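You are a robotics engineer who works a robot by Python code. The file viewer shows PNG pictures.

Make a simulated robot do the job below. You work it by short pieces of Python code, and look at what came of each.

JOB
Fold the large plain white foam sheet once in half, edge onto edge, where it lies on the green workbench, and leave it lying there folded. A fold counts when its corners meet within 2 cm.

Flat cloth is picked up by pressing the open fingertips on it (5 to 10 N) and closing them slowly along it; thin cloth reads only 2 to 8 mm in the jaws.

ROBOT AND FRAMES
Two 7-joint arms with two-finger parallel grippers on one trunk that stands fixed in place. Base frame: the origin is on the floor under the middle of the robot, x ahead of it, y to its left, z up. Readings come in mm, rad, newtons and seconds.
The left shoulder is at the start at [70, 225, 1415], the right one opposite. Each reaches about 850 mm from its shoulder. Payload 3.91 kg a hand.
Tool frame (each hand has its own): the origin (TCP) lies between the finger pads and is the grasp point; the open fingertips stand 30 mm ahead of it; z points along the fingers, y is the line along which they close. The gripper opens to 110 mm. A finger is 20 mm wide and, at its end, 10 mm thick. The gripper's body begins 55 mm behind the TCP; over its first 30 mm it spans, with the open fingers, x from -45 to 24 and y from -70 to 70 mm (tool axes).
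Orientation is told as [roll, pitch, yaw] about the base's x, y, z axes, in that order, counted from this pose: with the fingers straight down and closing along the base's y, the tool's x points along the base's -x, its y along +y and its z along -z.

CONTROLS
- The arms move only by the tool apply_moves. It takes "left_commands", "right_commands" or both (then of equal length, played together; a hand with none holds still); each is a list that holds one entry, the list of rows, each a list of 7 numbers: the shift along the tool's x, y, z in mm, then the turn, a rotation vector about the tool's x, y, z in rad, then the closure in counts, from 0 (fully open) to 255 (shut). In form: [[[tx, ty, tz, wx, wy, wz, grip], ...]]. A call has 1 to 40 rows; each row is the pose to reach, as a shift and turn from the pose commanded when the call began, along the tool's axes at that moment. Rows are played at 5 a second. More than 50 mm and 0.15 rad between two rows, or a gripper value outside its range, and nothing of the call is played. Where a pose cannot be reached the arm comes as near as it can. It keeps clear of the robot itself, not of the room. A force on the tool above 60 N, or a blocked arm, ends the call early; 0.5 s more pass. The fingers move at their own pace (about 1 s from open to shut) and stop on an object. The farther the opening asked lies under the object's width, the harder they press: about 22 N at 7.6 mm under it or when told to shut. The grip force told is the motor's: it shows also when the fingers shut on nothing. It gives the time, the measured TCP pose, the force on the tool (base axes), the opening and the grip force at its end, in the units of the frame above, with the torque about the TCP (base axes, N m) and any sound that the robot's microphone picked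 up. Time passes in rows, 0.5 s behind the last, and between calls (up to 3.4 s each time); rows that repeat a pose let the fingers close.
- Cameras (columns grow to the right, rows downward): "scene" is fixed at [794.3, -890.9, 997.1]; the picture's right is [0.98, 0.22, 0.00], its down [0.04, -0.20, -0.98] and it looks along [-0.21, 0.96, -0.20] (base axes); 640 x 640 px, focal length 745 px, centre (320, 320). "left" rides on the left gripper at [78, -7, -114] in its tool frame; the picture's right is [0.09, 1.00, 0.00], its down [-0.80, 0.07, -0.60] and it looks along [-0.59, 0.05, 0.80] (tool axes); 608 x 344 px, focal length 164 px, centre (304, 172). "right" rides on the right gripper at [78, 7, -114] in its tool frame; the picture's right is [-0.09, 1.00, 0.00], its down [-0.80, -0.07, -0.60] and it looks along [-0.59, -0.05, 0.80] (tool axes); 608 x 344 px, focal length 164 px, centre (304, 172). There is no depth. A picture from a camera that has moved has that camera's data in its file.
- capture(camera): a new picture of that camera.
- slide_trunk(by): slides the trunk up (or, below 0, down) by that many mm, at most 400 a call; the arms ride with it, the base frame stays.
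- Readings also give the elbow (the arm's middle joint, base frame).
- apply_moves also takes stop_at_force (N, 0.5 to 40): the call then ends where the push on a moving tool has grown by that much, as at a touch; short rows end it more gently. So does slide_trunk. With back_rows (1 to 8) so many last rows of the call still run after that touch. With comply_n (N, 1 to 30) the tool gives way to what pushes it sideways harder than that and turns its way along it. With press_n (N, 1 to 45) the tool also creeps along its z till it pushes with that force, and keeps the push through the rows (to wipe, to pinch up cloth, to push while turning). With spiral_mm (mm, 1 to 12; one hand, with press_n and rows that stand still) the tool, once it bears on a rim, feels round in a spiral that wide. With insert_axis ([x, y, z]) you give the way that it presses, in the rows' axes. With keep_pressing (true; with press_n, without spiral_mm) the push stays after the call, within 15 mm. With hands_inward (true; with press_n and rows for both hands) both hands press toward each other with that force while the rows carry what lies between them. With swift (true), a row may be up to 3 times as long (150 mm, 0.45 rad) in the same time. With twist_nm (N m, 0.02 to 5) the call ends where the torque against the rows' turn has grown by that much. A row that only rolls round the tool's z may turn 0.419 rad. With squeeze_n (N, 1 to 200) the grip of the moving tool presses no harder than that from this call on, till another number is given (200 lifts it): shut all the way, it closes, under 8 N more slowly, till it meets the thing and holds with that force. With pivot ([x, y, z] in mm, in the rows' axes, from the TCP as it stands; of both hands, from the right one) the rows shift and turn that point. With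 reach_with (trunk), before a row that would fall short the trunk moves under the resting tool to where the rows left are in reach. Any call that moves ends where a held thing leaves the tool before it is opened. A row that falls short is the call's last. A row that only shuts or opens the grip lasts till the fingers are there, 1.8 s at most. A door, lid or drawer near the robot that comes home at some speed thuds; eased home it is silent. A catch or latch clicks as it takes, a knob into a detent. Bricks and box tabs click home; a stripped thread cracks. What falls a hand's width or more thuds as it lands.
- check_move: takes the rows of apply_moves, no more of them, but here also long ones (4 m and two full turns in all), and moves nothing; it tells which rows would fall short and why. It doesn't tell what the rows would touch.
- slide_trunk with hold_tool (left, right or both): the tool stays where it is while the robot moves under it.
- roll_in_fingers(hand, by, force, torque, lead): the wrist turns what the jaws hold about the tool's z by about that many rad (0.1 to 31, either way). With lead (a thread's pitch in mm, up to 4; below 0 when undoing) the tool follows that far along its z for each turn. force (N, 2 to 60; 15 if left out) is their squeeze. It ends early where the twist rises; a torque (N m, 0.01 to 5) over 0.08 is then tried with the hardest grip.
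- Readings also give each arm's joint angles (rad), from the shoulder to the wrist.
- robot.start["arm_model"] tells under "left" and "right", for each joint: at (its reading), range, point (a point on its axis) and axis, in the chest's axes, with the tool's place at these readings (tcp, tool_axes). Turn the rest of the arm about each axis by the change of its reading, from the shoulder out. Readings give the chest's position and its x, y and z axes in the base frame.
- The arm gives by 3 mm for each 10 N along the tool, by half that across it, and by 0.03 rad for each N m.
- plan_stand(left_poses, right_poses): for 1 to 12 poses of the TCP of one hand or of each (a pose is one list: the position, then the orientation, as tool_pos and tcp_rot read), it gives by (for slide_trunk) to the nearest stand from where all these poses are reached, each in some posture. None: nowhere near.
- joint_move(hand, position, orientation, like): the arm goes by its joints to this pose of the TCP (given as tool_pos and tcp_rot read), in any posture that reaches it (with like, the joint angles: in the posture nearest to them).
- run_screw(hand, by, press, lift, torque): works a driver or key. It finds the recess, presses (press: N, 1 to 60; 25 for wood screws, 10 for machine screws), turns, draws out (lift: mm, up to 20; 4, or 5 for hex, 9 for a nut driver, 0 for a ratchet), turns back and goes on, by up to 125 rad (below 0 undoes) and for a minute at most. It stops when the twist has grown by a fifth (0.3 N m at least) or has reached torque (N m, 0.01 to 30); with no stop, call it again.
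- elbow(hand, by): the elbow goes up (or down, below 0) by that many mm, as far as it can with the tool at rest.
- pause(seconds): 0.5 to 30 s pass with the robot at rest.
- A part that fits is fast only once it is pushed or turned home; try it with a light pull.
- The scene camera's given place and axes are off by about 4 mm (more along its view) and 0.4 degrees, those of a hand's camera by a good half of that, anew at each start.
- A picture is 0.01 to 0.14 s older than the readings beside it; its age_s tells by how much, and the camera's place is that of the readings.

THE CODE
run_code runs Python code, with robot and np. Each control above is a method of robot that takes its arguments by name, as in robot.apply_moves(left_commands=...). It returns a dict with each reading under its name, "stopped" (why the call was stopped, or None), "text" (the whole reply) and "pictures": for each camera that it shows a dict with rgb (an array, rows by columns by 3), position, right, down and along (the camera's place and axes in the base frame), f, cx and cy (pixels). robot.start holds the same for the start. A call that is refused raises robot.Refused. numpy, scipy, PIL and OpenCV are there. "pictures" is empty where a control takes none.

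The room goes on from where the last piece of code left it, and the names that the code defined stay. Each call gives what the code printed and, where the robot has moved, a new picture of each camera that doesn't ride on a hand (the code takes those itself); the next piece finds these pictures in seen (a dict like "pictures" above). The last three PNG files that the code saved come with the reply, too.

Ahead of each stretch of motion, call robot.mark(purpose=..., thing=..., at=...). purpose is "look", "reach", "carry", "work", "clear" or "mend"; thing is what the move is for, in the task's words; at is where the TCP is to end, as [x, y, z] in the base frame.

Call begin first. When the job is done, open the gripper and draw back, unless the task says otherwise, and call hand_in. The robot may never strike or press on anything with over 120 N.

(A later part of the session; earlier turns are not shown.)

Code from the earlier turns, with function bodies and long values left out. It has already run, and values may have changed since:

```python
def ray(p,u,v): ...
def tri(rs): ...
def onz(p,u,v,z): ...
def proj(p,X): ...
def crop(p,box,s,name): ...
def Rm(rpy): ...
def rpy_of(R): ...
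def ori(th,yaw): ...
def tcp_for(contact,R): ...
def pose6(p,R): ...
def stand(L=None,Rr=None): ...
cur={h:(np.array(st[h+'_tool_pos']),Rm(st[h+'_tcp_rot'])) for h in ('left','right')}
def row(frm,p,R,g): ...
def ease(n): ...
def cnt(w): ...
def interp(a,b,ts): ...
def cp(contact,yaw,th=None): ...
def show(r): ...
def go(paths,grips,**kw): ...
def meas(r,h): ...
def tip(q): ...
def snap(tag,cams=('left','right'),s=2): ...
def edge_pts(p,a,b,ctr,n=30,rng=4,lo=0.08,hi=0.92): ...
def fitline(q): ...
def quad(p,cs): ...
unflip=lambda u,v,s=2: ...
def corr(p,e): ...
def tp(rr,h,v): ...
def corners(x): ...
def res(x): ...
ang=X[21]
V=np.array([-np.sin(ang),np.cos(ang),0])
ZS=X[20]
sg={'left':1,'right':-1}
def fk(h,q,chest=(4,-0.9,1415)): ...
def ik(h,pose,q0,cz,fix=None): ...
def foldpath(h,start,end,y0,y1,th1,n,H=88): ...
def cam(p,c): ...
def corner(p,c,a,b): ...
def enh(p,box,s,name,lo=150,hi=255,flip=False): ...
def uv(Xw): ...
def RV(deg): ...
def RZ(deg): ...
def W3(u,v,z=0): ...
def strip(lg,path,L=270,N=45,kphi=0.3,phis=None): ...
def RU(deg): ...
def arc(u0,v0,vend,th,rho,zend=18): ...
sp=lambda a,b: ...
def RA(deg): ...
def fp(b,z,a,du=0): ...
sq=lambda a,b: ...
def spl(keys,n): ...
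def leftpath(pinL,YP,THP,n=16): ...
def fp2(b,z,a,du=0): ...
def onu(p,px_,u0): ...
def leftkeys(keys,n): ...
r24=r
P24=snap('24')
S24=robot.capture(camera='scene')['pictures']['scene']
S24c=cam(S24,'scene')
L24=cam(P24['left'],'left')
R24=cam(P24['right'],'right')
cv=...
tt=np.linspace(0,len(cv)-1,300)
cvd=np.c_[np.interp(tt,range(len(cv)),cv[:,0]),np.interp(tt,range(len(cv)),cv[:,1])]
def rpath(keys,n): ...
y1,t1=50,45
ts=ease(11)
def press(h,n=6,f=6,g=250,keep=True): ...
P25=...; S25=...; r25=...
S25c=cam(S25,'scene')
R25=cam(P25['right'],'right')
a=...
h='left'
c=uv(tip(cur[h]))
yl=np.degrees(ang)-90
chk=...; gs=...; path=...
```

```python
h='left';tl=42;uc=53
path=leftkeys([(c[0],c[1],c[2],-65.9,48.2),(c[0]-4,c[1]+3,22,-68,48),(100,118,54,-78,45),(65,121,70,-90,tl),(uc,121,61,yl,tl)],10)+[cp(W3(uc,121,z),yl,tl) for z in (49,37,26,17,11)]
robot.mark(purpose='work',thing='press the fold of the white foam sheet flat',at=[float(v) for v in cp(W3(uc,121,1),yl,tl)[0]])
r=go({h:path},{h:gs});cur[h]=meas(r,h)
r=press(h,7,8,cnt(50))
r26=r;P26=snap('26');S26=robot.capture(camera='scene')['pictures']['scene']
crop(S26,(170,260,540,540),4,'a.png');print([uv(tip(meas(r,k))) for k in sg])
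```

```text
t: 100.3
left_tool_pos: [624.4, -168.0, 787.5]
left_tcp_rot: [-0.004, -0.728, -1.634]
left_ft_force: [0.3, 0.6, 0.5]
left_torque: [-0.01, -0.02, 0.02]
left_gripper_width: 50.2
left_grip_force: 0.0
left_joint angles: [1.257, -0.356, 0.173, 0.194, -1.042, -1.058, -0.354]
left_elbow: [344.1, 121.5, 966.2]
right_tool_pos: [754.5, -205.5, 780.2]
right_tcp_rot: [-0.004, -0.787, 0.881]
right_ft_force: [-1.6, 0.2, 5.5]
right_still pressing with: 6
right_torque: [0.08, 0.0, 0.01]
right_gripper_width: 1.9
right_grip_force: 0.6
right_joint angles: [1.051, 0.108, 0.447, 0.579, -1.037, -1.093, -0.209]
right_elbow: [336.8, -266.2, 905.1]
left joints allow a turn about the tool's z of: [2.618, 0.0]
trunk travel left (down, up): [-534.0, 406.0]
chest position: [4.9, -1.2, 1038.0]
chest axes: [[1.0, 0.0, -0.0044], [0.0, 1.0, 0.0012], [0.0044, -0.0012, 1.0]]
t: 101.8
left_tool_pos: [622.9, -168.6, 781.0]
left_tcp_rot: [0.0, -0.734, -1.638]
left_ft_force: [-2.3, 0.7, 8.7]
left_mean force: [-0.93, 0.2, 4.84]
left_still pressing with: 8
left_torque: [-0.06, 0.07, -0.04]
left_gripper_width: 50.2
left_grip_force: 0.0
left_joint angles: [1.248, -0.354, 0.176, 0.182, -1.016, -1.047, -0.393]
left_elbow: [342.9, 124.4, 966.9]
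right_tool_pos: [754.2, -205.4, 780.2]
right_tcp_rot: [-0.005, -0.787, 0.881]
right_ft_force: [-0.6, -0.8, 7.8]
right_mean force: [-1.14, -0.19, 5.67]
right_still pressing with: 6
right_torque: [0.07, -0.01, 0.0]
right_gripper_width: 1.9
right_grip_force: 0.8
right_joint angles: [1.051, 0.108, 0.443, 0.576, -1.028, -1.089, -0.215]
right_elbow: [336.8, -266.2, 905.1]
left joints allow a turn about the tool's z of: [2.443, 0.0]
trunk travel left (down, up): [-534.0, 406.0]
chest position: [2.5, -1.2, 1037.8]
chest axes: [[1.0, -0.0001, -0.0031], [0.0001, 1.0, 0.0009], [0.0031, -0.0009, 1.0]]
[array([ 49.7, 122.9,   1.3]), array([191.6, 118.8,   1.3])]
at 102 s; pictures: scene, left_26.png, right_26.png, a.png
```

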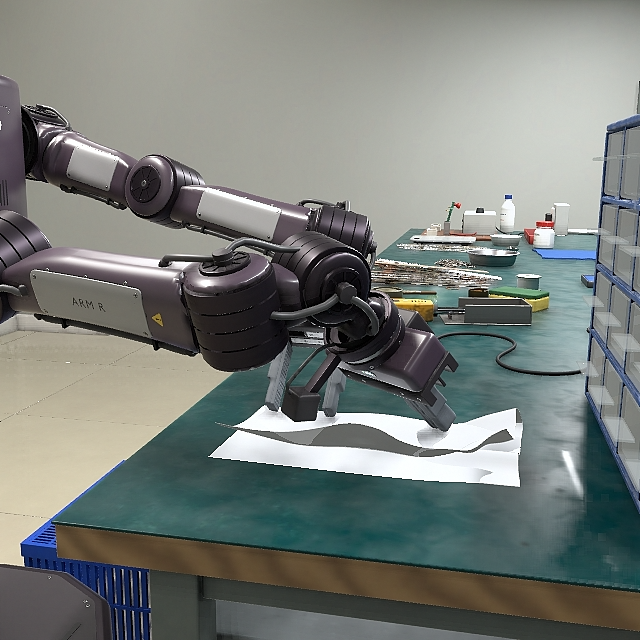

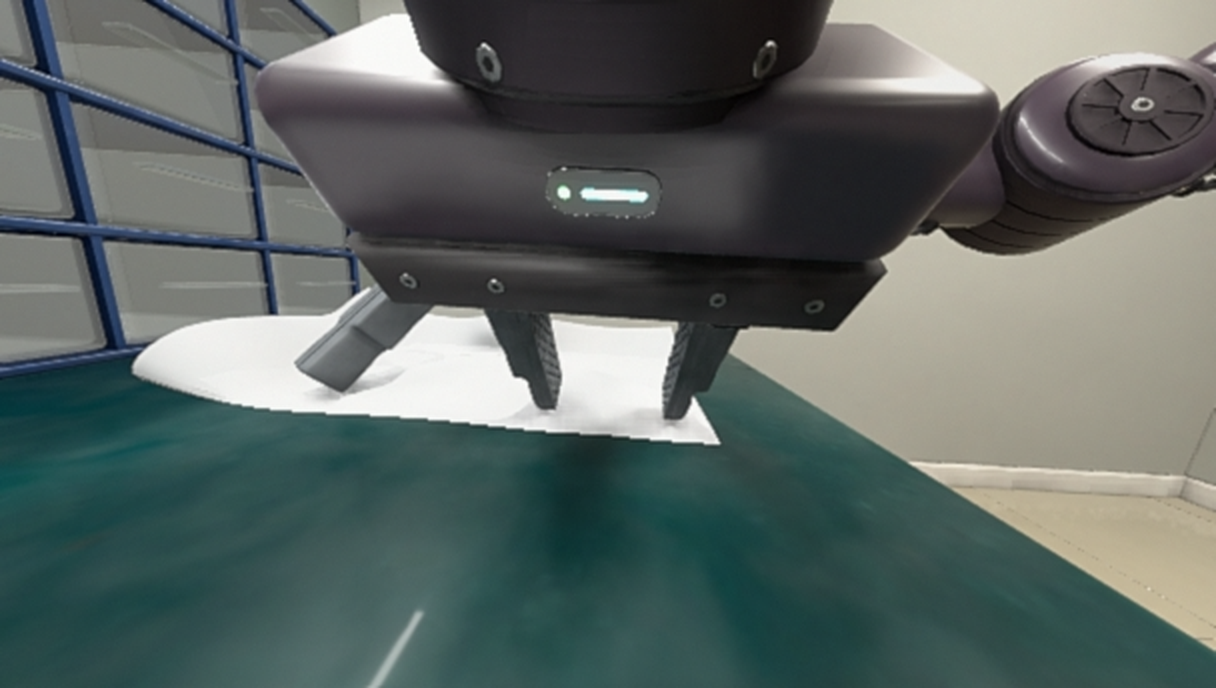

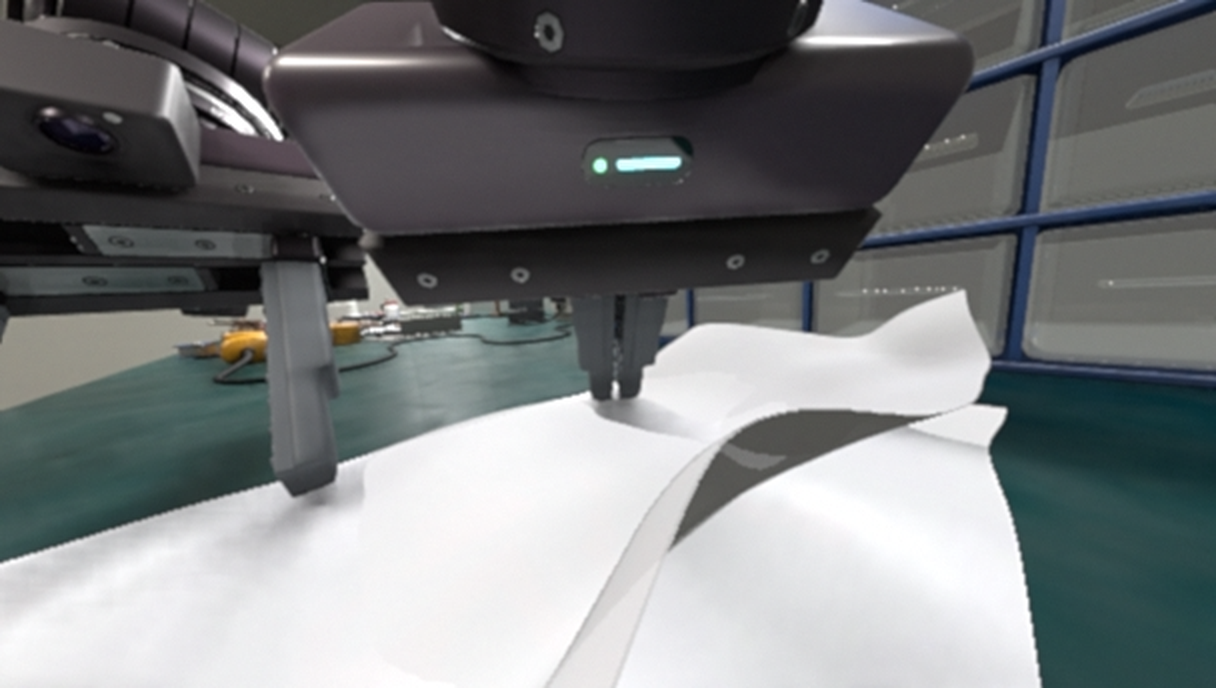

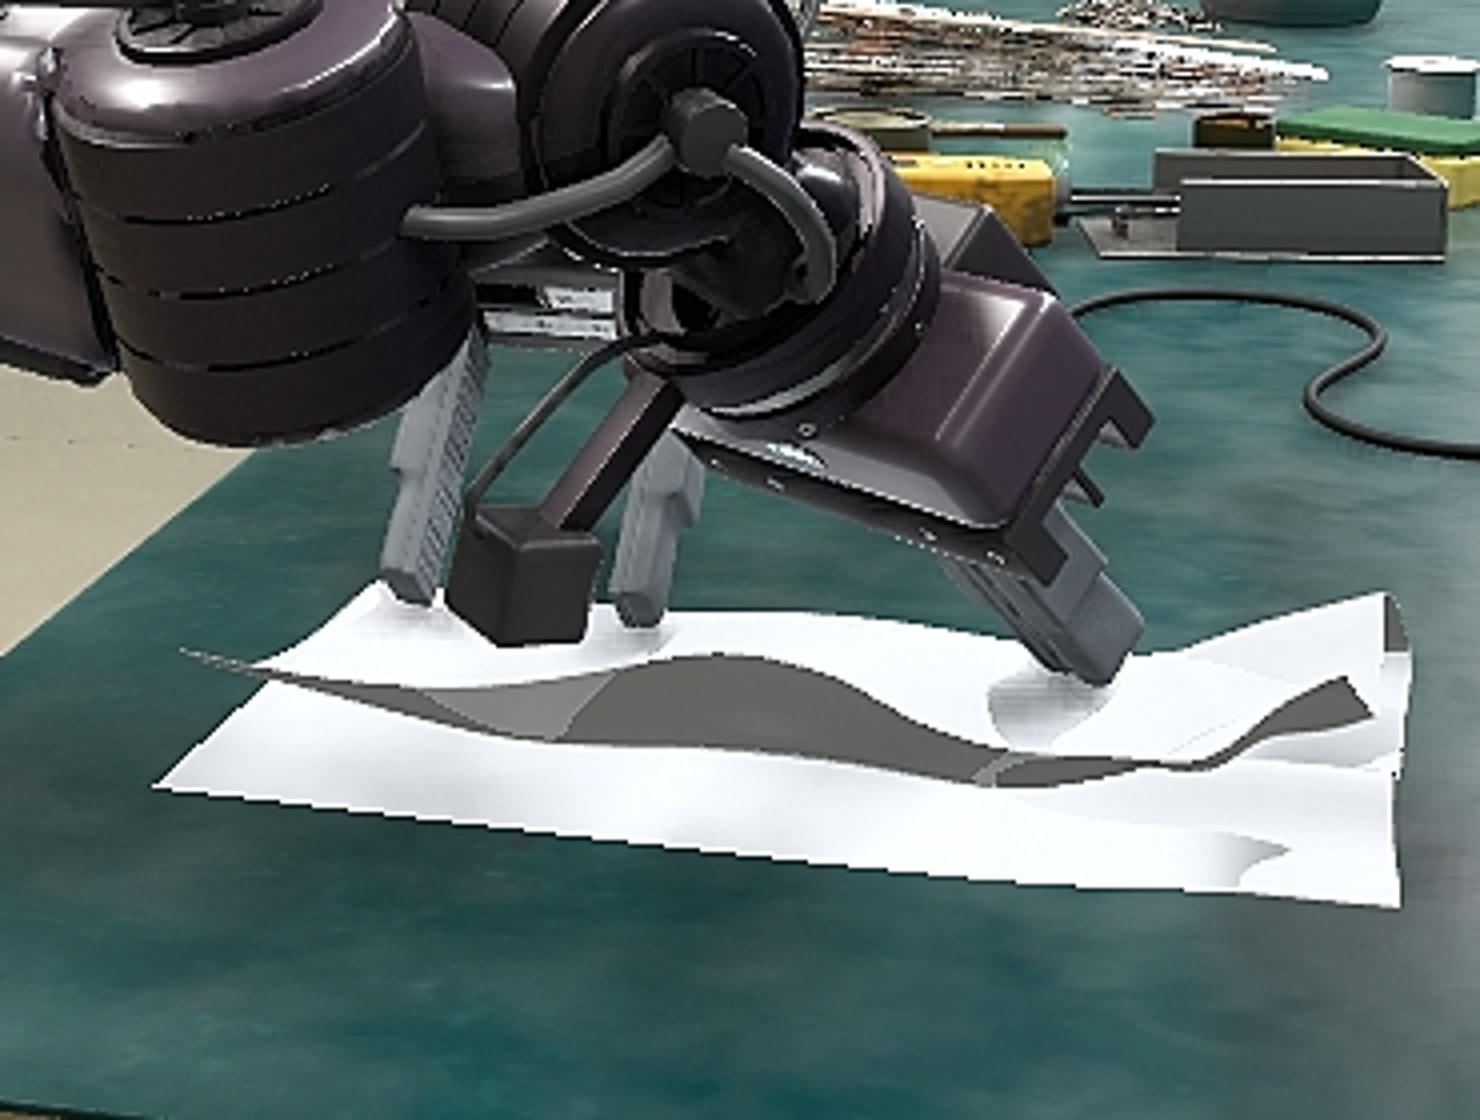

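```python
for h in sg: cur[h]=meas(r26,h)
L26=cam(P26['left'],'left');print('fold',[uv(onz(L26,*unflip(*q),ZS+1)) for q in [(720,444),(560,432),(400,417),(280,409)]])
h='right';c=uv(tip(cur[h]));y2,t2=28,46
path=leftkeys([(c[0],c[1],c[2],50.4,45.1),(c[0]+2,c[1],18,48,45),(218,122,38,40,45),(246,125,42,y2+2,t2),(251,126,32,y2,t2)],8)+[cp(W3(251,126,z),y2,t2) for z in (23,15,10)]
chk=robot.check_move(right_commands=[[row(cur[h],*q,250) for q in path+[cp(W3(251,126,-3),y2,t2)]]])['text'];print(chk)
if chk.startswith('every'):
    robot.mark(purpose='work',thing='press the fold of the white foam sheet flat',at=[float(v) for v in cp(W3(251,126,1),y2,t2)[0]])
    r=go({h:path},{h:[250]*len(path)});cur[h]=meas(r,h)
    r=press(h,6,6)
    r27=r;P27=snap('27');S27=robot.capture(camera='scene')['pictures']['scene']
    crop(S27,(170,260,540,540),4,'a.png');print([uv(tip(meas(r,k))) for k in sg])
```

```text
fold [array([  5.3, 147.3,   1. ]), array([ 69.2, 148.7,   1. ]), array([136.7, 147.6,   1. ]), array([187.2, 149.6,   1. ])]
every row is in reach
t: 105.0
left_tool_pos: [623.4, -168.7, 781.0]
left_tcp_rot: [0.0, -0.734, -1.638]
left_ft_force: [-2.0, 0.1, 8.6]
left_still pressing with: 8
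left_torque: [-0.09, 0.1, -0.01]
left_gripper_width: 50.1
left_grip_force: 0.1
left_joint angles: [1.246, -0.354, 0.175, 0.185, -1.021, -1.047, -0.389]
left_elbow: [342.9, 124.4, 966.9]
right_tool_pos: [811.4, -197.1, 783.6]
right_tcp_rot: [0.005, -0.799, 0.482]
right_ft_force: [0.2, 0.2, 0.7]
right_torque: [-0.03, 0.01, 0.0]
right_gripper_width: 1.9
right_grip_force: 0.0
right_joint angles: [1.035, 0.058, 0.199, 0.63, -0.572, -0.925, -0.098]
right_elbow: [336.7, -247.6, 904.3]
right joints allow a turn about the tool's z of: [5.76, -5.236]
trunk travel left (down, up): [-534.0, 406.0]
chest position: [3.6, -1.0, 1037.5]
chest axes: [[1.0, 0.0, -0.0042], [0.0, 1.0, 0.0008], [0.0042, -0.0008, 1.0]]
t: 106.4
left_tool_pos: [623.1, -168.6, 781.0]
left_tcp_rot: [0.0, -0.734, -1.638]
left_ft_force: [-1.0, -0.5, 7.0]
left_mean force: [-1.61, -0.1, 7.81]
left_still pressing with: 8
left_torque: [-0.1, 0.06, -0.01]
left_gripper_width: 50.2
left_grip_force: 0.1
left_joint angles: [1.246, -0.354, 0.176, 0.183, -1.014, -1.047, -0.394]
left_elbow: [342.9, 124.4, 966.9]
right_tool_pos: [811.5, -197.4, 779.9]
right_tcp_rot: [0.002, -0.806, 0.489]
right_ft_force: [-3.0, 0.5, 6.2]
right_mean force: [-0.97, 0.27, 3.41]
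right_still pressing with: 6
right_torque: [0.02, -0.02, 0.03]
right_gripper_width: 1.8
right_grip_force: 0.0
right_joint angles: [1.033, 0.059, 0.197, 0.618, -0.567, -0.904, -0.108]
right_elbow: [337.2, -244.8, 904.1]
right joints allow a turn about the tool's z of: [5.76, -5.236]
trunk travel left (down, up): [-534.0, 406.0]
chest position: [3.5, -0.2, 1037.7]
chest axes: [[1.0, 0.0, -0.0032], [0.0, 1.0, 0.0007], [0.0032, -0.0007, 1.0]]
[array([ 49.9, 122.9,   1.3]), array([252.3, 126.9,   1.2])]
at 106 s; pictures: scene, left_27.png, right_27.png, a.png
```

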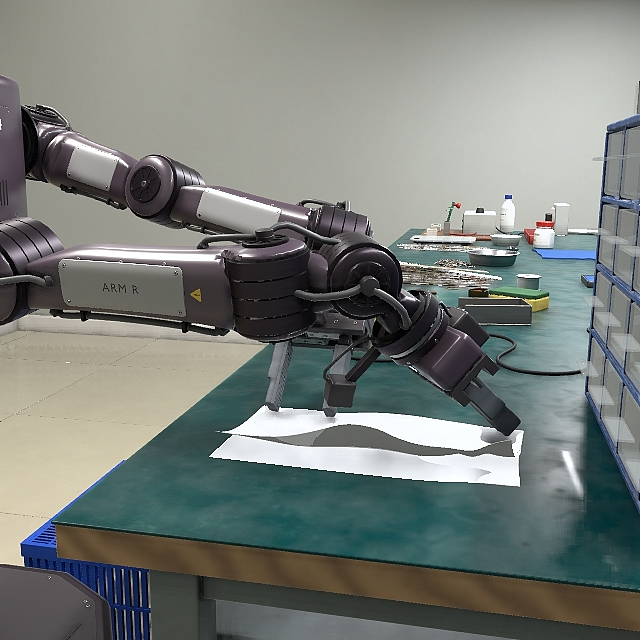

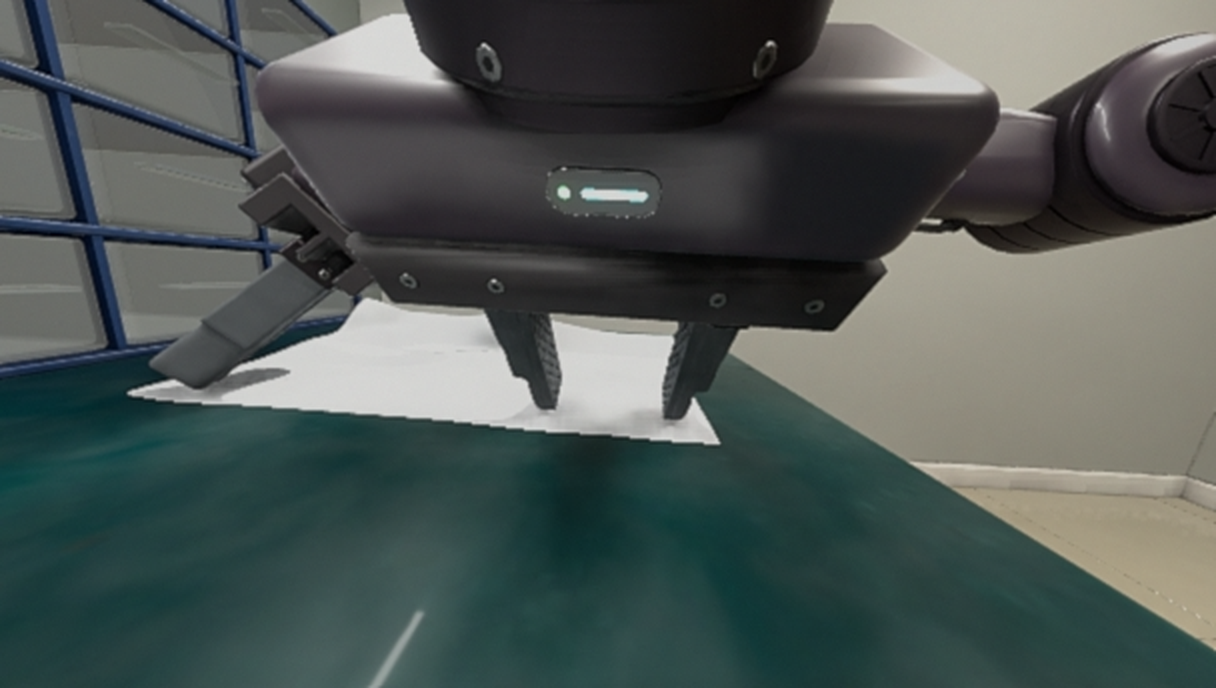

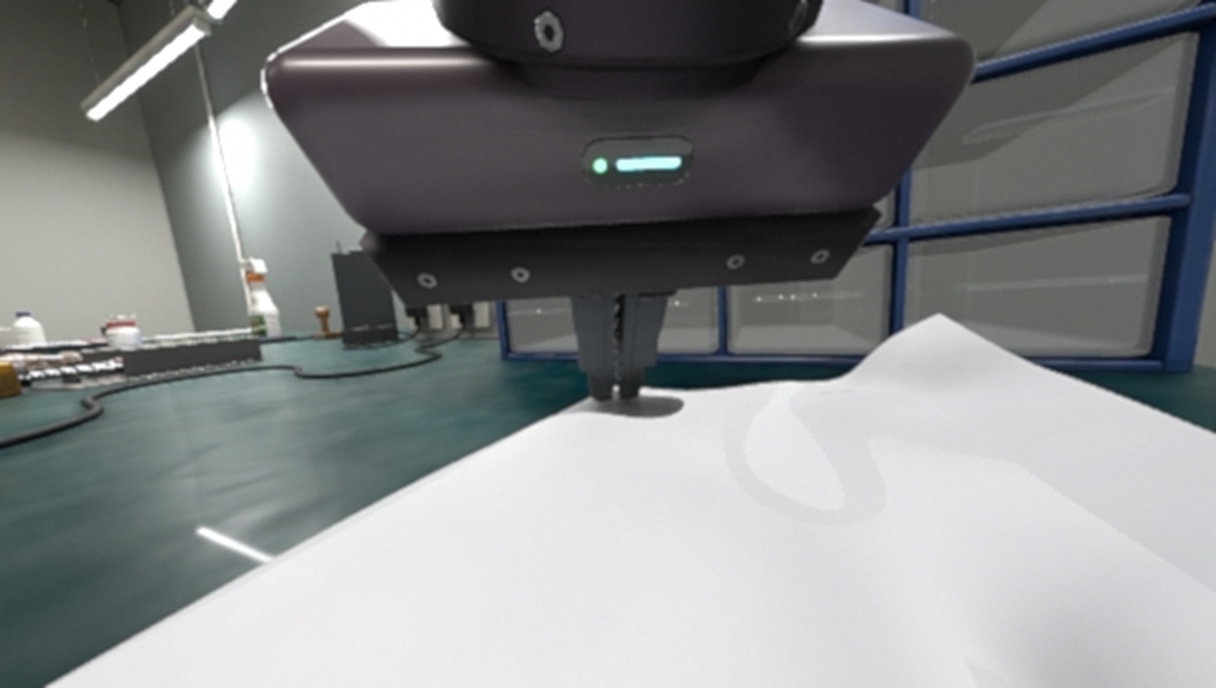

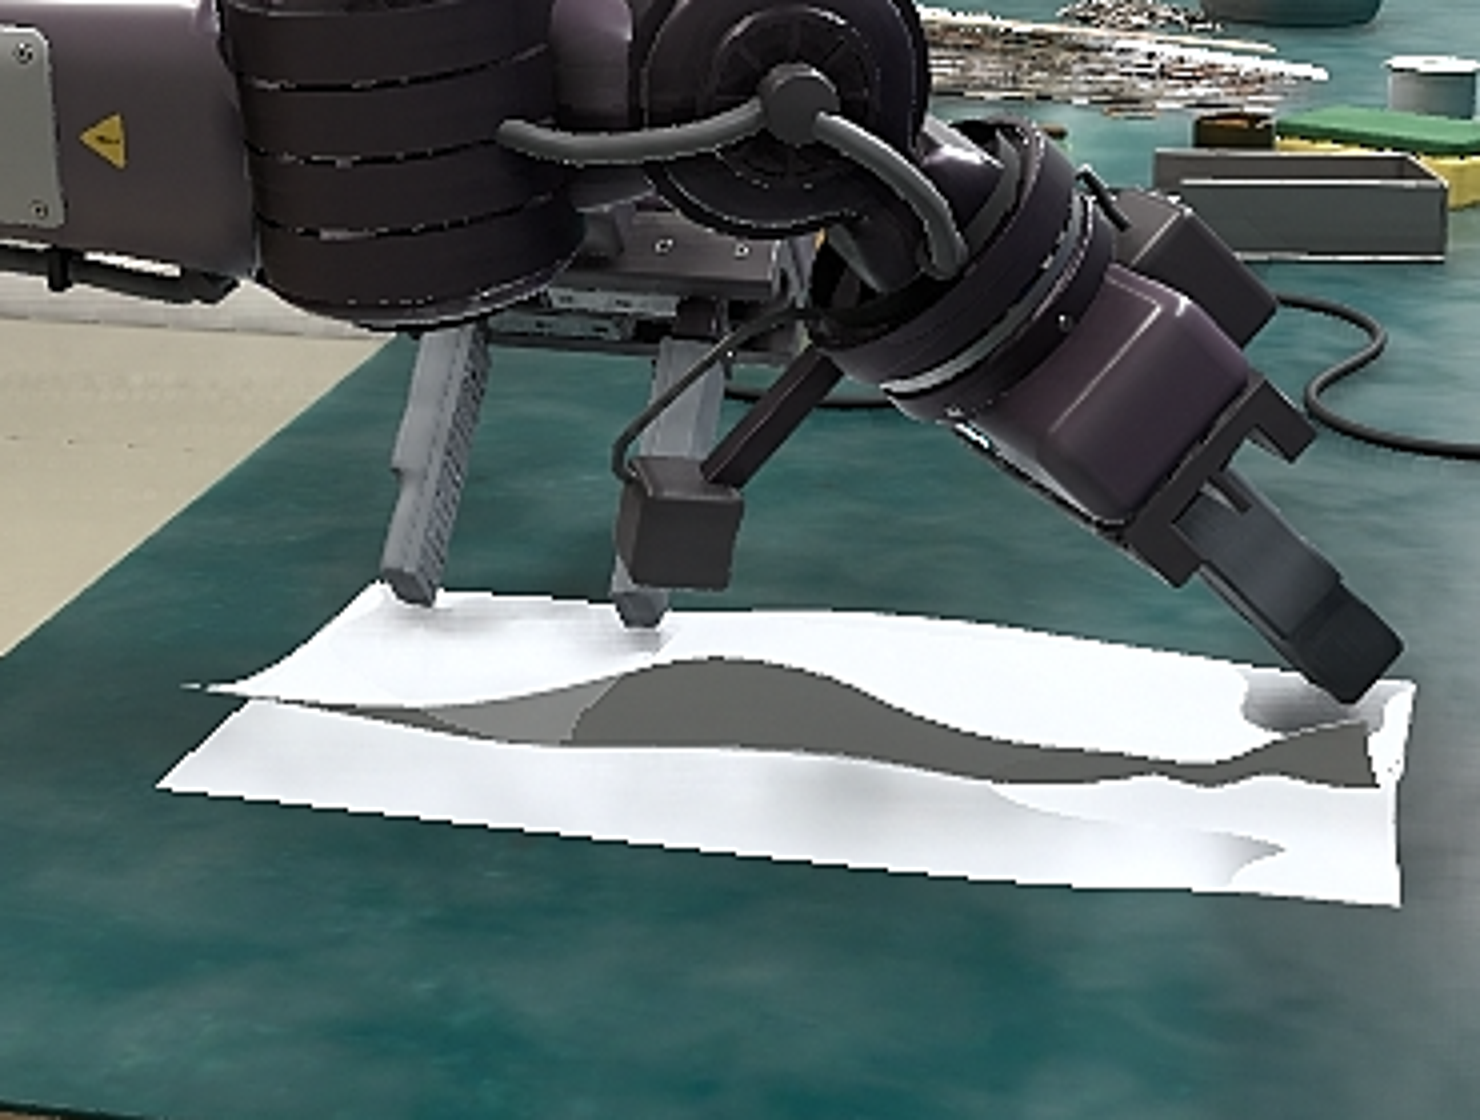

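```python
S27c=cam(S27,'scene');R27=cam(P27['right'],'right');L27=cam(P27['left'],'left')
x,e=tri([ray(S27c,*sq(1365,721)),ray(R27,*unflip(940,313)),ray(L27,*unflip(368,298))]);print('C',uv(x),np.round(e,1))
print('A',uv(onz(S27c,*sq(154,787),ZS)),'D',uv(onz(S27c,*sq(1400,906),ZS+3)))
print('B',[onu(S27c,sq(181,686),u0) for u0 in (0,3,6,9)])
print('fold far',[uv(onz(R27,*unflip(*q),ZS+z)) for q,z in [((590,398),2),((430,480),3),((250,575),4),((50,684),4)]])
print('fold ends',uv(onz(S27c,*sq(375,580),ZS+2)),uv(onz(S27c,*sq(1416,683),ZS+2)),uv(onz(L27,*unflip(126,394),ZS+1)))
print('near end',uv(tri([ray(S27c,*sq(375,580)),ray(L27,*unflip(721,444))])[0]),'far end',uv(tri([ray(S27c,*sq(1416,683)),ray(L27,*unflip(126,394)),ray(R27,*unflip(600,393))])[0]))
cv=np.array([(430,708),(520,698),(620,674),(700,658),(760,660),(830,676),(900,712),(960,735),(1050,750),(1200,763),(1260,748),(1365,721)])
tt=np.linspace(0,len(cv)-1,400);cvd=np.c_[np.interp(tt,range(len(cv)),cv[:,0]),np.interp(tt,range(len(cv)),cv[:,1])]
for q in [(1030,360),(1120,392),(1214,432)]:
    best=min(((tri([ray(R27,*unflip(*q)),ray(S27c,*sq(*c))])) for c in cvd),key=lambda t:t[1][0]);print(q,uv(best[0]),round(best[1][0],1))
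crop(S27,(195,390,365,480),8,'a.png');crop(S27,(380,400,550,500),8,'b.png')
```

```text
C [259.6  11.1  36.1] [1.3 0.2 1.5]
A [ 3.8 -7.2  0. ] D [269.2   1.4   3. ]
B [array([-0. , 16.7, 14.7]), array([ 3. , 10. , 17.4]), array([ 6. ,  3.3, 20. ]), array([ 9. , -3.3, 22.6])]
fold far [array([243.8, 136. ,   2. ]), array([164.6, 137.5,   3. ]), array([130.5, 136.1,   4. ]), array([112.6, 135.6,   4. ])]
fold ends [  1.6 139.2   2. ] [270.  139.1   2. ] [260.1 147.9   1. ]
near end [  2.1 142.2  -0.2] far end [268.7 144.3  -1.5]
(1030, 360) [228.2   4.6  27.3] 0.0
(1120, 392) [204.1   4.8  26.5] 0.0
(1214, 432) [186.2   7.2  26.3] 0.0
at 106 s; pictures: a.png, b.png
```

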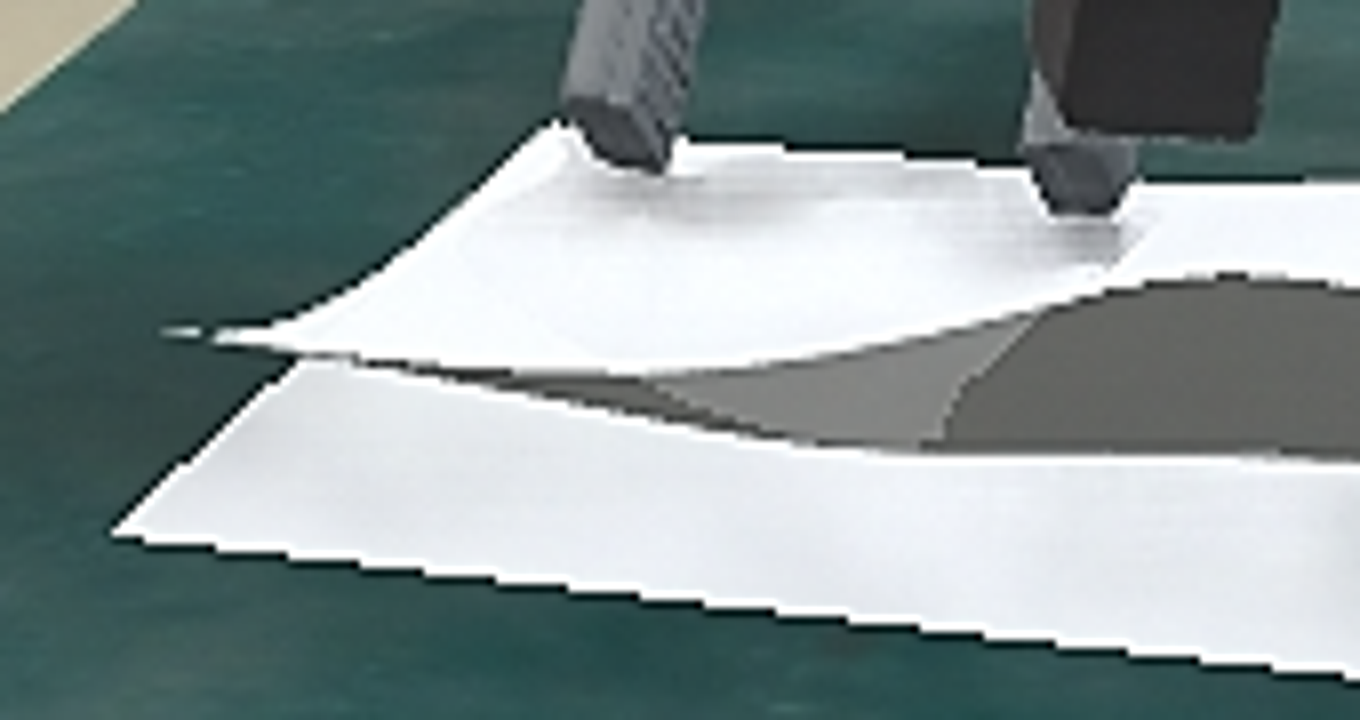

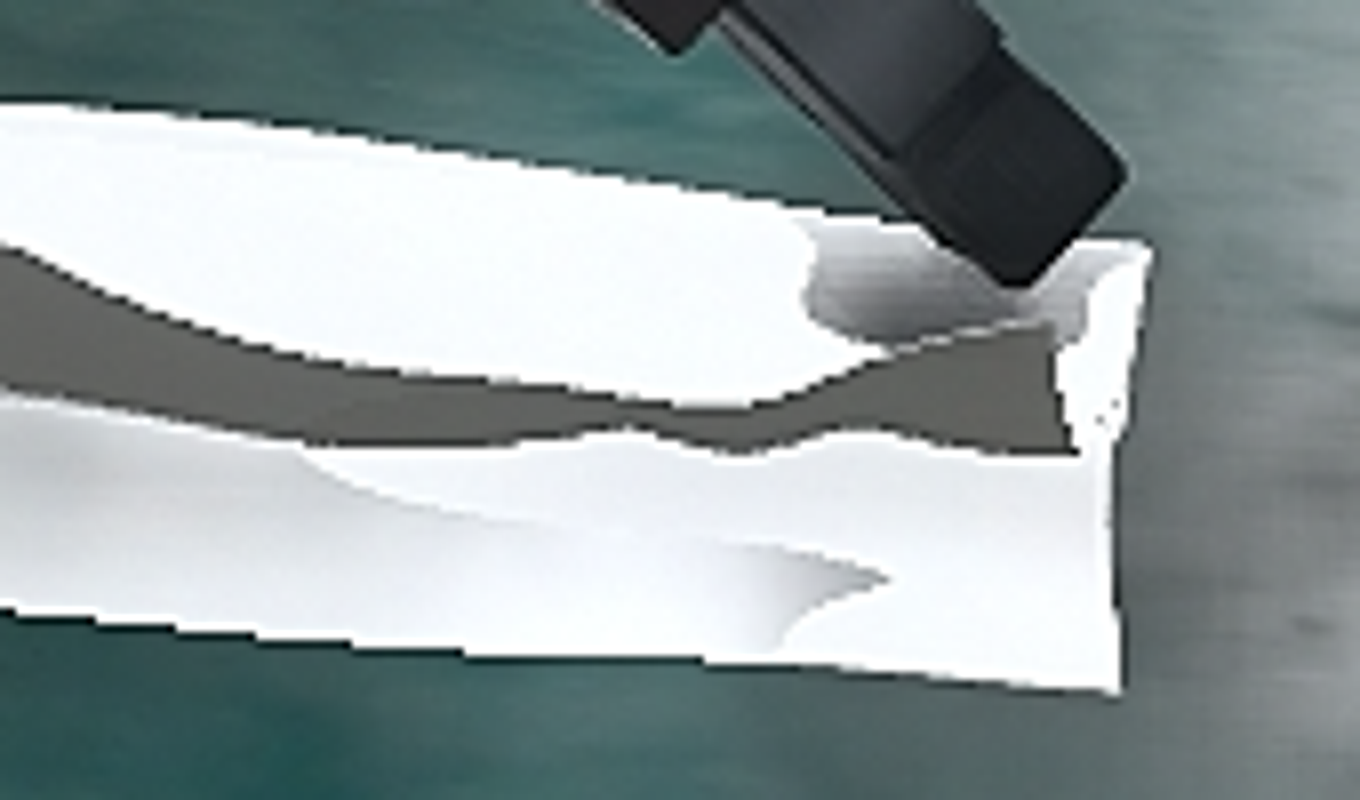

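```python
S26c=cam(S26,'scene');R26=cam(P26['right'],'right')
cv=np.array([(430,688),(520,685),(620,668),(700,654),(760,657),(830,672),(900,712),(960,738),(1050,755),(1200,763)])
tt=np.linspace(0,len(cv)-1,400);cvd=np.c_[np.interp(tt,range(len(cv)),cv[:,0]),np.interp(tt,range(len(cv)),cv[:,1])]
E=[]
for q in [(640,600),(675,535),(715,450),(750,422),(800,409),(870,413)]:
    best=min(((tri([ray(R26,*unflip(*q)),ray(S26c,*sq(*c))])) for c in cvd),key=lambda t:t[1][0]);print(q,uv(best[0]),round(best[1][0],1))
for h in sg: cur[h]=meas(r27,h)
h='right';c=uv(tip(cur[h]));y3,t3=np.degrees(ang),25
path=leftkeys([(c[0],c[1],c[2],28,46),(c[0]-3,c[1]-2,20,27,45),(215,98,50,18,39),(155,57,62,3,29),(130,46,48,y3,t3)],11)
print(robot.check_move(right_commands=[[row(cur[h],*q,250) for q in path+[cp(W3(130,40,-3),y3,t3)]]])['text'])
```

```text
(640, 600) [106.5  14.9  31.3] 0.0
(675, 535) [111.1  16.   32.4] 0.0
(715, 450) [121.   19.1  34.2] 0.0
(750, 422) [187.3  50.    8.4] 0.0
(800, 409) [156.4  24.7  27.2] 0.0
(870, 413) [179.6  19.5  21.1] 0.0
every row is in reach
at 106 s; pictures: scene
```

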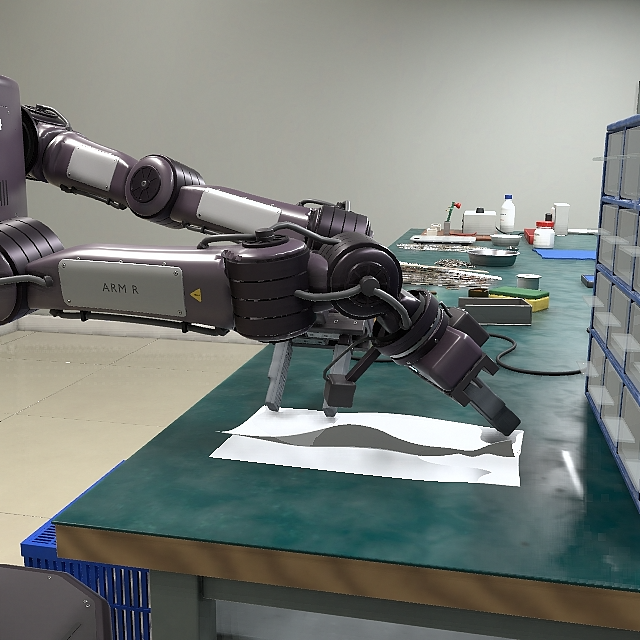

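```python
h='right'
path=leftkeys([(c[0],c[1],c[2],28,46),(c[0]-3,c[1]-2,20,27,45),(215,104,48,18,39),(158,70,58,3,29),(133,59,42,y3,t3)],11)
gs=[250,250]+[cnt(22)]*9
for v,w,z in [(57,24,31),(52,32,23),(47,42,16),(43,50,11),(41,53,8)]:
    path.append(cp(W3(133,v,z),y3,t3));gs.append(cnt(w))
robot.mark(purpose='work',thing='smooth the top edge of the folded foam sheet flat',at=[float(v) for v in cp(W3(133,37,1),y3,t3)[0]])
r=go({h:path},{h:gs});cur[h]=meas(r,h);print(uv(tip(cur[h])))
Pa=snap('28a',('right',))
ws=[53]*5+[57,61,65]+[65]*4;lag=[53]+ws[:-1]
r=go({h:[(cur[h][0]-V*(w-53)/2,cur[h][1]) for w in lag]},{h:[cnt(w) for w in ws]},press_n=7,insert_axis=[float(v) for v in cur[h][1].T@np.array([0,0,-1.])])
r28=r;P28=snap('28',('right',));S28=robot.capture(camera='scene')['pictures']['scene']
crop(S28,(170,260,540,540),4,'a.png');print([uv(tip(meas(r,k))) for k in sg])
```

```text
t: 110.8
left_tool_pos: [624.8, -168.1, 780.8]
left_tcp_rot: [0.0, -0.734, -1.638]
left_ft_force: [-1.5, 0.9, 8.2]
left_still pressing with: 8
left_torque: [-0.08, 0.04, -0.05]
left_gripper_width: 50.3
left_grip_force: 0.0
left_joint angles: [1.25, -0.354, 0.178, 0.18, -1.012, -1.049, -0.396]
left_elbow: [342.9, 124.4, 966.9]
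right_tool_pos: [695.5, -268.2, 787.6]
right_tcp_rot: [-0.001, -0.428, -0.069]
right_ft_force: [-0.4, 0.2, 0.5]
right_torque: [0.01, 0.02, -0.04]
right_gripper_width: 52.6
right_grip_force: 0.2
right_joint angles: [0.73, 0.063, 0.117, 1.285, -0.428, -1.585, 0.358]
right_elbow: [283.1, -246.6, 831.2]
right joints allow a turn about the tool's z of: [4.538, -4.712]
trunk travel left (down, up): [-534.0, 406.0]
chest position: [3.2, -1.8, 1037.2]
chest axes: [[1.0, 0.0, -0.004], [0.0, 1.0, 0.0008], [0.004, -0.0008, 1.0]]
[132.   40.9   5.5]
t: 113.7
left_tool_pos: [624.6, -168.0, 780.8]
left_tcp_rot: [0.002, -0.734, -1.638]
left_ft_force: [0.1, -0.6, 8.1]
left_mean force: [0.37, -0.63, 7.24]
left_still pressing with: 8
left_torque: [-0.08, 0.06, 0.02]
left_gripper_width: 50.3
left_grip_force: 0.1
left_joint angles: [1.25, -0.354, 0.18, 0.178, -1.005, -1.047, -0.403]
left_elbow: [342.9, 124.4, 966.9]
right_tool_pos: [695.3, -271.5, 783.2]
right_tcp_rot: [0.002, -0.435, -0.07]
right_ft_force: [0.4, 2.6, 6.0]
right_mean force: [-0.78, 2.93, 7.18]
right_torque: [0.07, -0.01, 0.0]
right_gripper_width: 64.8
right_grip_force: 0.1
right_joint angles: [0.721, 0.068, 0.124, 1.281, -0.428, -1.567, 0.353]
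right_elbow: [280.8, -247.1, 827.5]
right joints allow a turn about the tool's z of: [4.538, -4.712]
trunk travel left (down, up): [-534.0, 406.0]
chest position: [3.0, 0.2, 1037.2]
chest axes: [[1.0, 0.0002, -0.0033], [-0.0002, 1.0, 0.0003], [0.0033, -0.0003, 1.0]]
[array([ 51.5, 123.6,   1.1]), array([132.3,  37.6,   1.1])]
at 114 s; pictures: scene, right_28a.png, right_28.png, a.png
```

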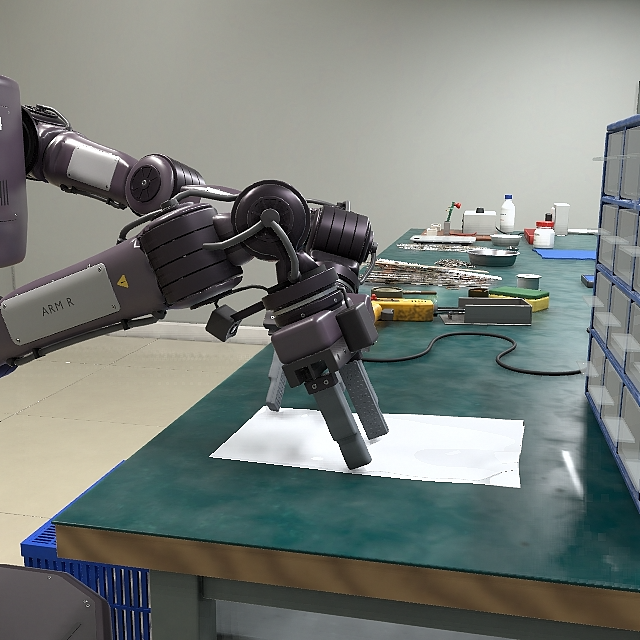

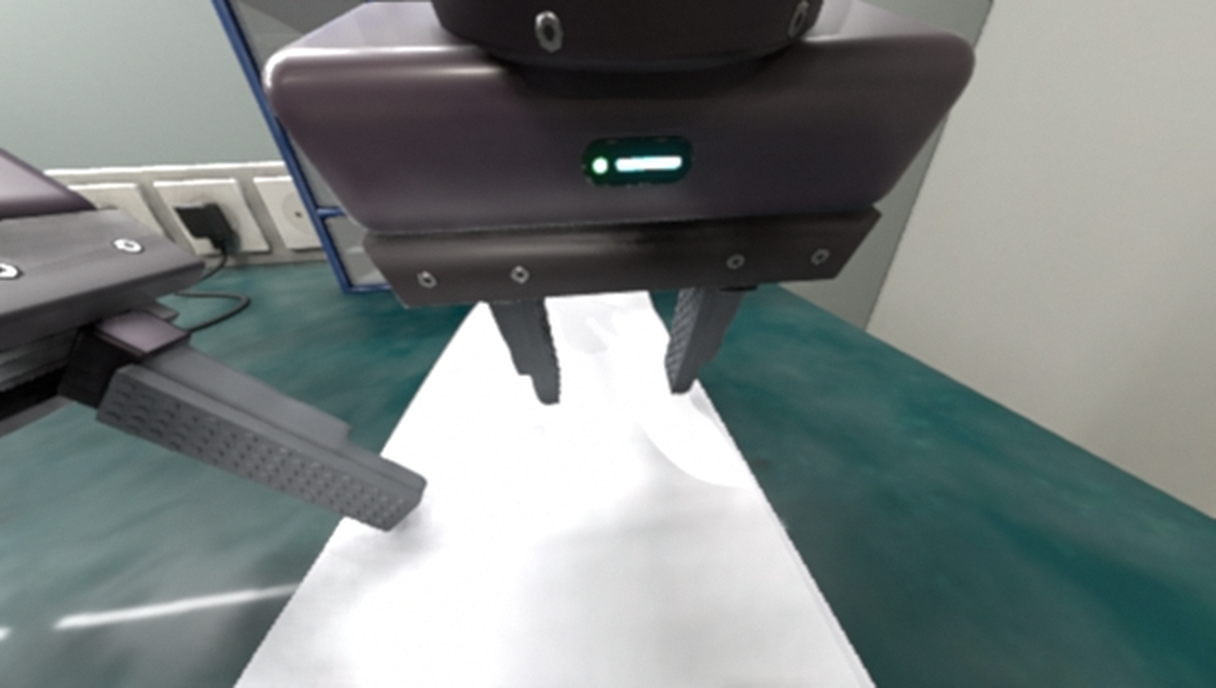

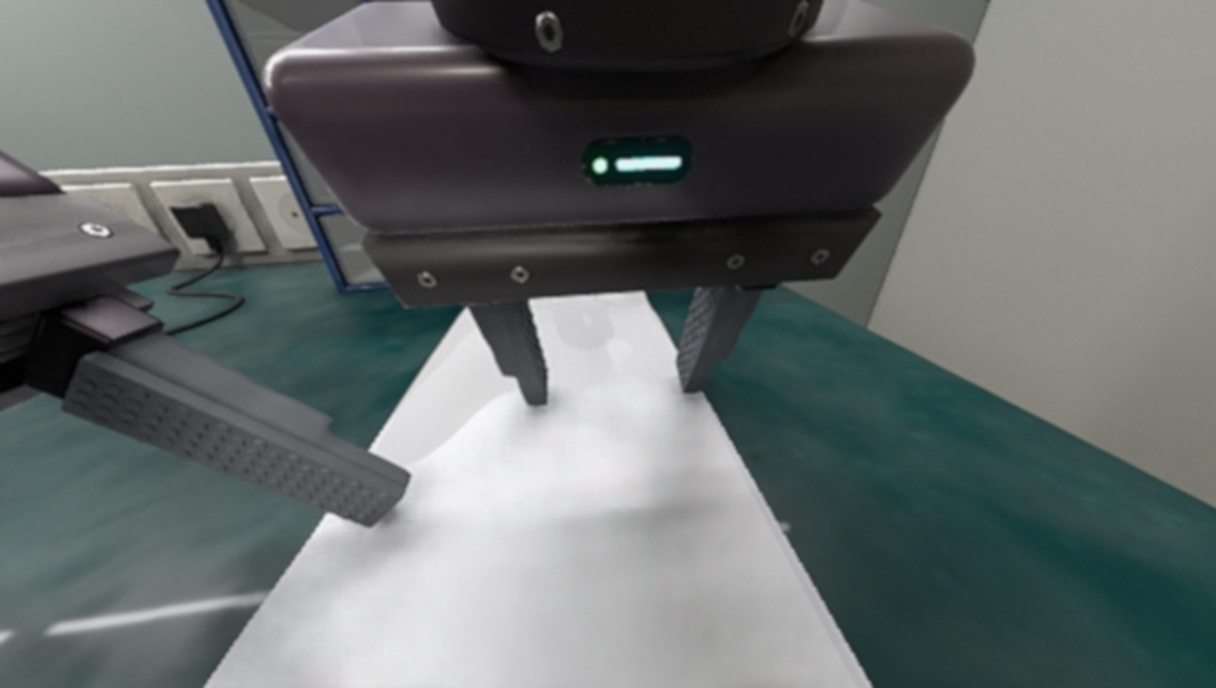

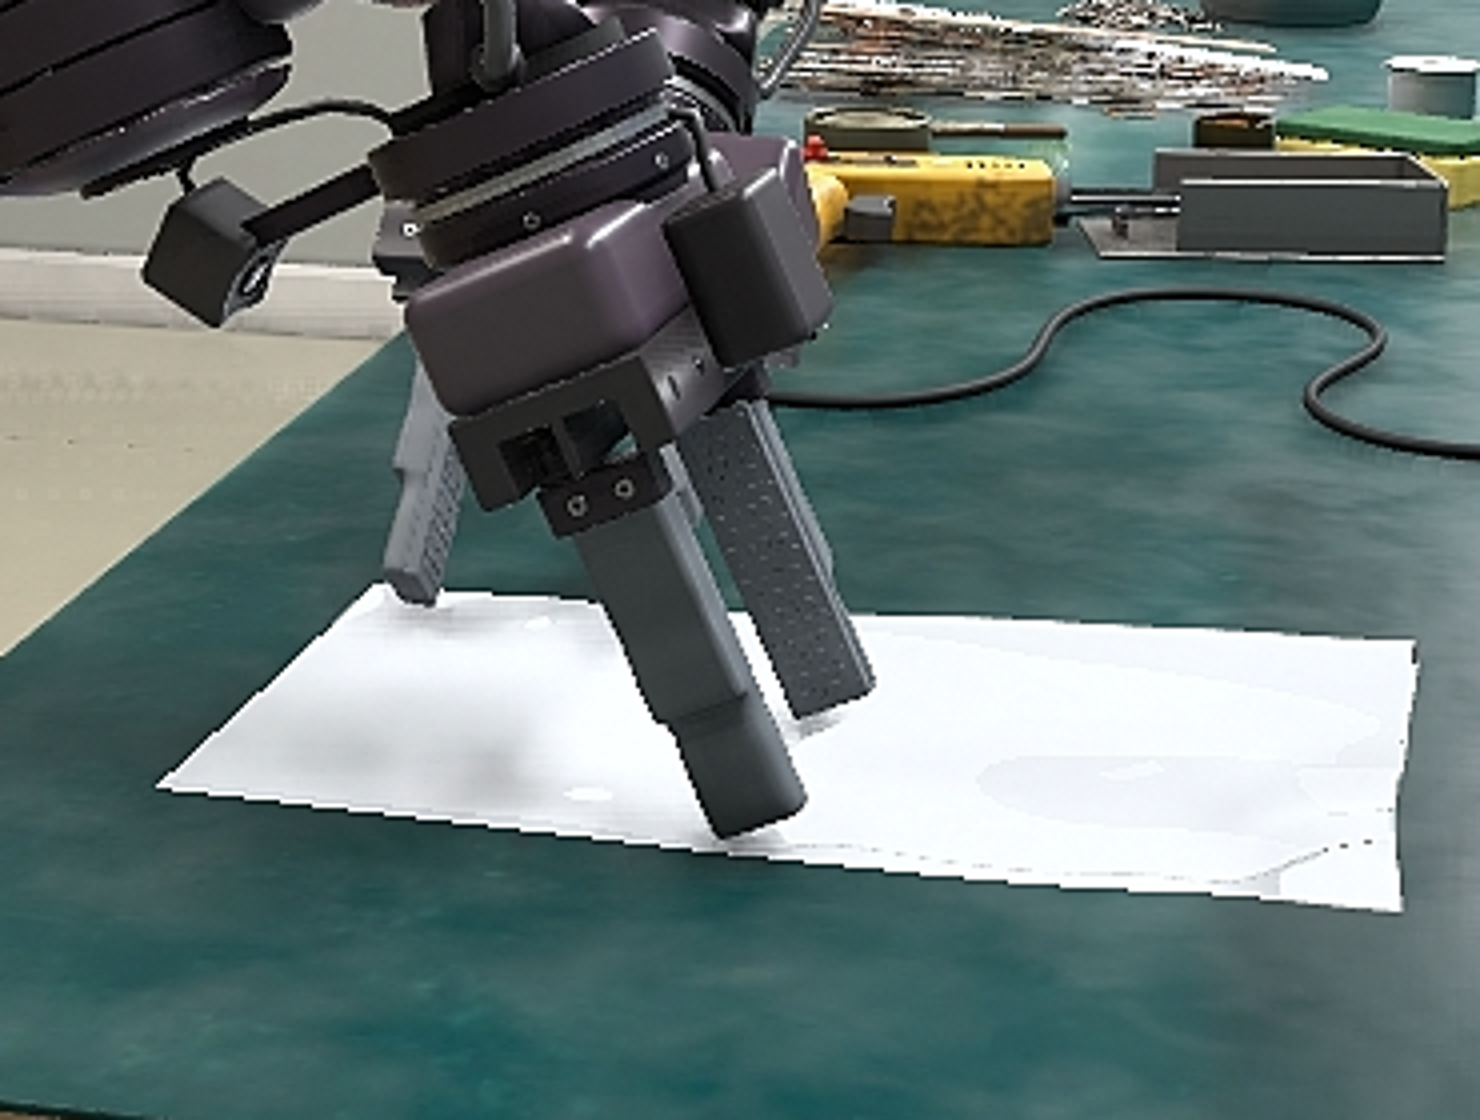

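```python
for h in sg: cur[h]=meas(r28,h)
h='right';c=uv(tip(cur[h]));y4,t4=27,42
path=leftkeys([(c[0],c[1],c[2],y3,25),(c[0]+1,c[1]+1,18,y3,25),(160,42,44,5,30),(215,42,52,20,39),(236,40,44,y4,t4)],10)
gs=[cnt(65)]*2+[cnt(30)]*8
chk=robot.check_move(right_commands=[[row(cur[h],*q,250) for q in path+[cp(W3(250,22,-3),y4,t4)]]])['text'];print(chk)
robot.mark(purpose='reach',thing='far corner of the folded foam sheet',at=[float(v) for v in cp(W3(246,28,1),y4,t4)[0]])
r=go({h:path},{h:gs})
r29=r;P29=snap('29');S29=robot.capture(camera='scene')['pictures']['scene']
crop(S29,(170,260,540,540),4,'a.png');print([uv(tip(meas(r,k))) for k in sg])
```

```text
every row is in reach
t: 116.2
left_tool_pos: [624.9, -168.2, 780.8]
left_tcp_rot: [0.001, -0.732, -1.638]
left_ft_force: [-2.8, 0.4, 9.5]
left_still pressing with: 8
left_torque: [-0.08, 0.07, -0.05]
left_gripper_width: 50.3
left_grip_force: 0.1
left_joint angles: [1.25, -0.354, 0.176, 0.182, -1.016, -1.049, -0.393]
left_elbow: [342.9, 124.4, 966.9]
right_tool_pos: [792.1, -284.7, 818.3]
right_tcp_rot: [-0.002, -0.728, 0.478]
right_ft_force: [1.3, 0.4, -0.2]
right_torque: [0.03, 0.0, 0.02]
right_gripper_width: 30.2
right_grip_force: 0.0
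right_joint angles: [1.07, 0.134, 0.375, 0.693, -0.667, -1.147, -0.157]
right_elbow: [341.7, -271.8, 913.2]
right joints allow a turn about the tool's z of: [5.934, -5.061]
trunk travel left (down, up): [-534.0, 406.0]
chest position: [4.3, -1.6, 1037.2]
chest axes: [[1.0, 0.0, -0.0043], [0.0, 1.0, 0.0011], [0.0043, -0.0011, 1.0]]
[array([ 51.7, 123.5,   1.1]), array([236.9,  37.1,  38.6])]
at 116 s; pictures: scene, left_29.png, right_29.png, a.png
```

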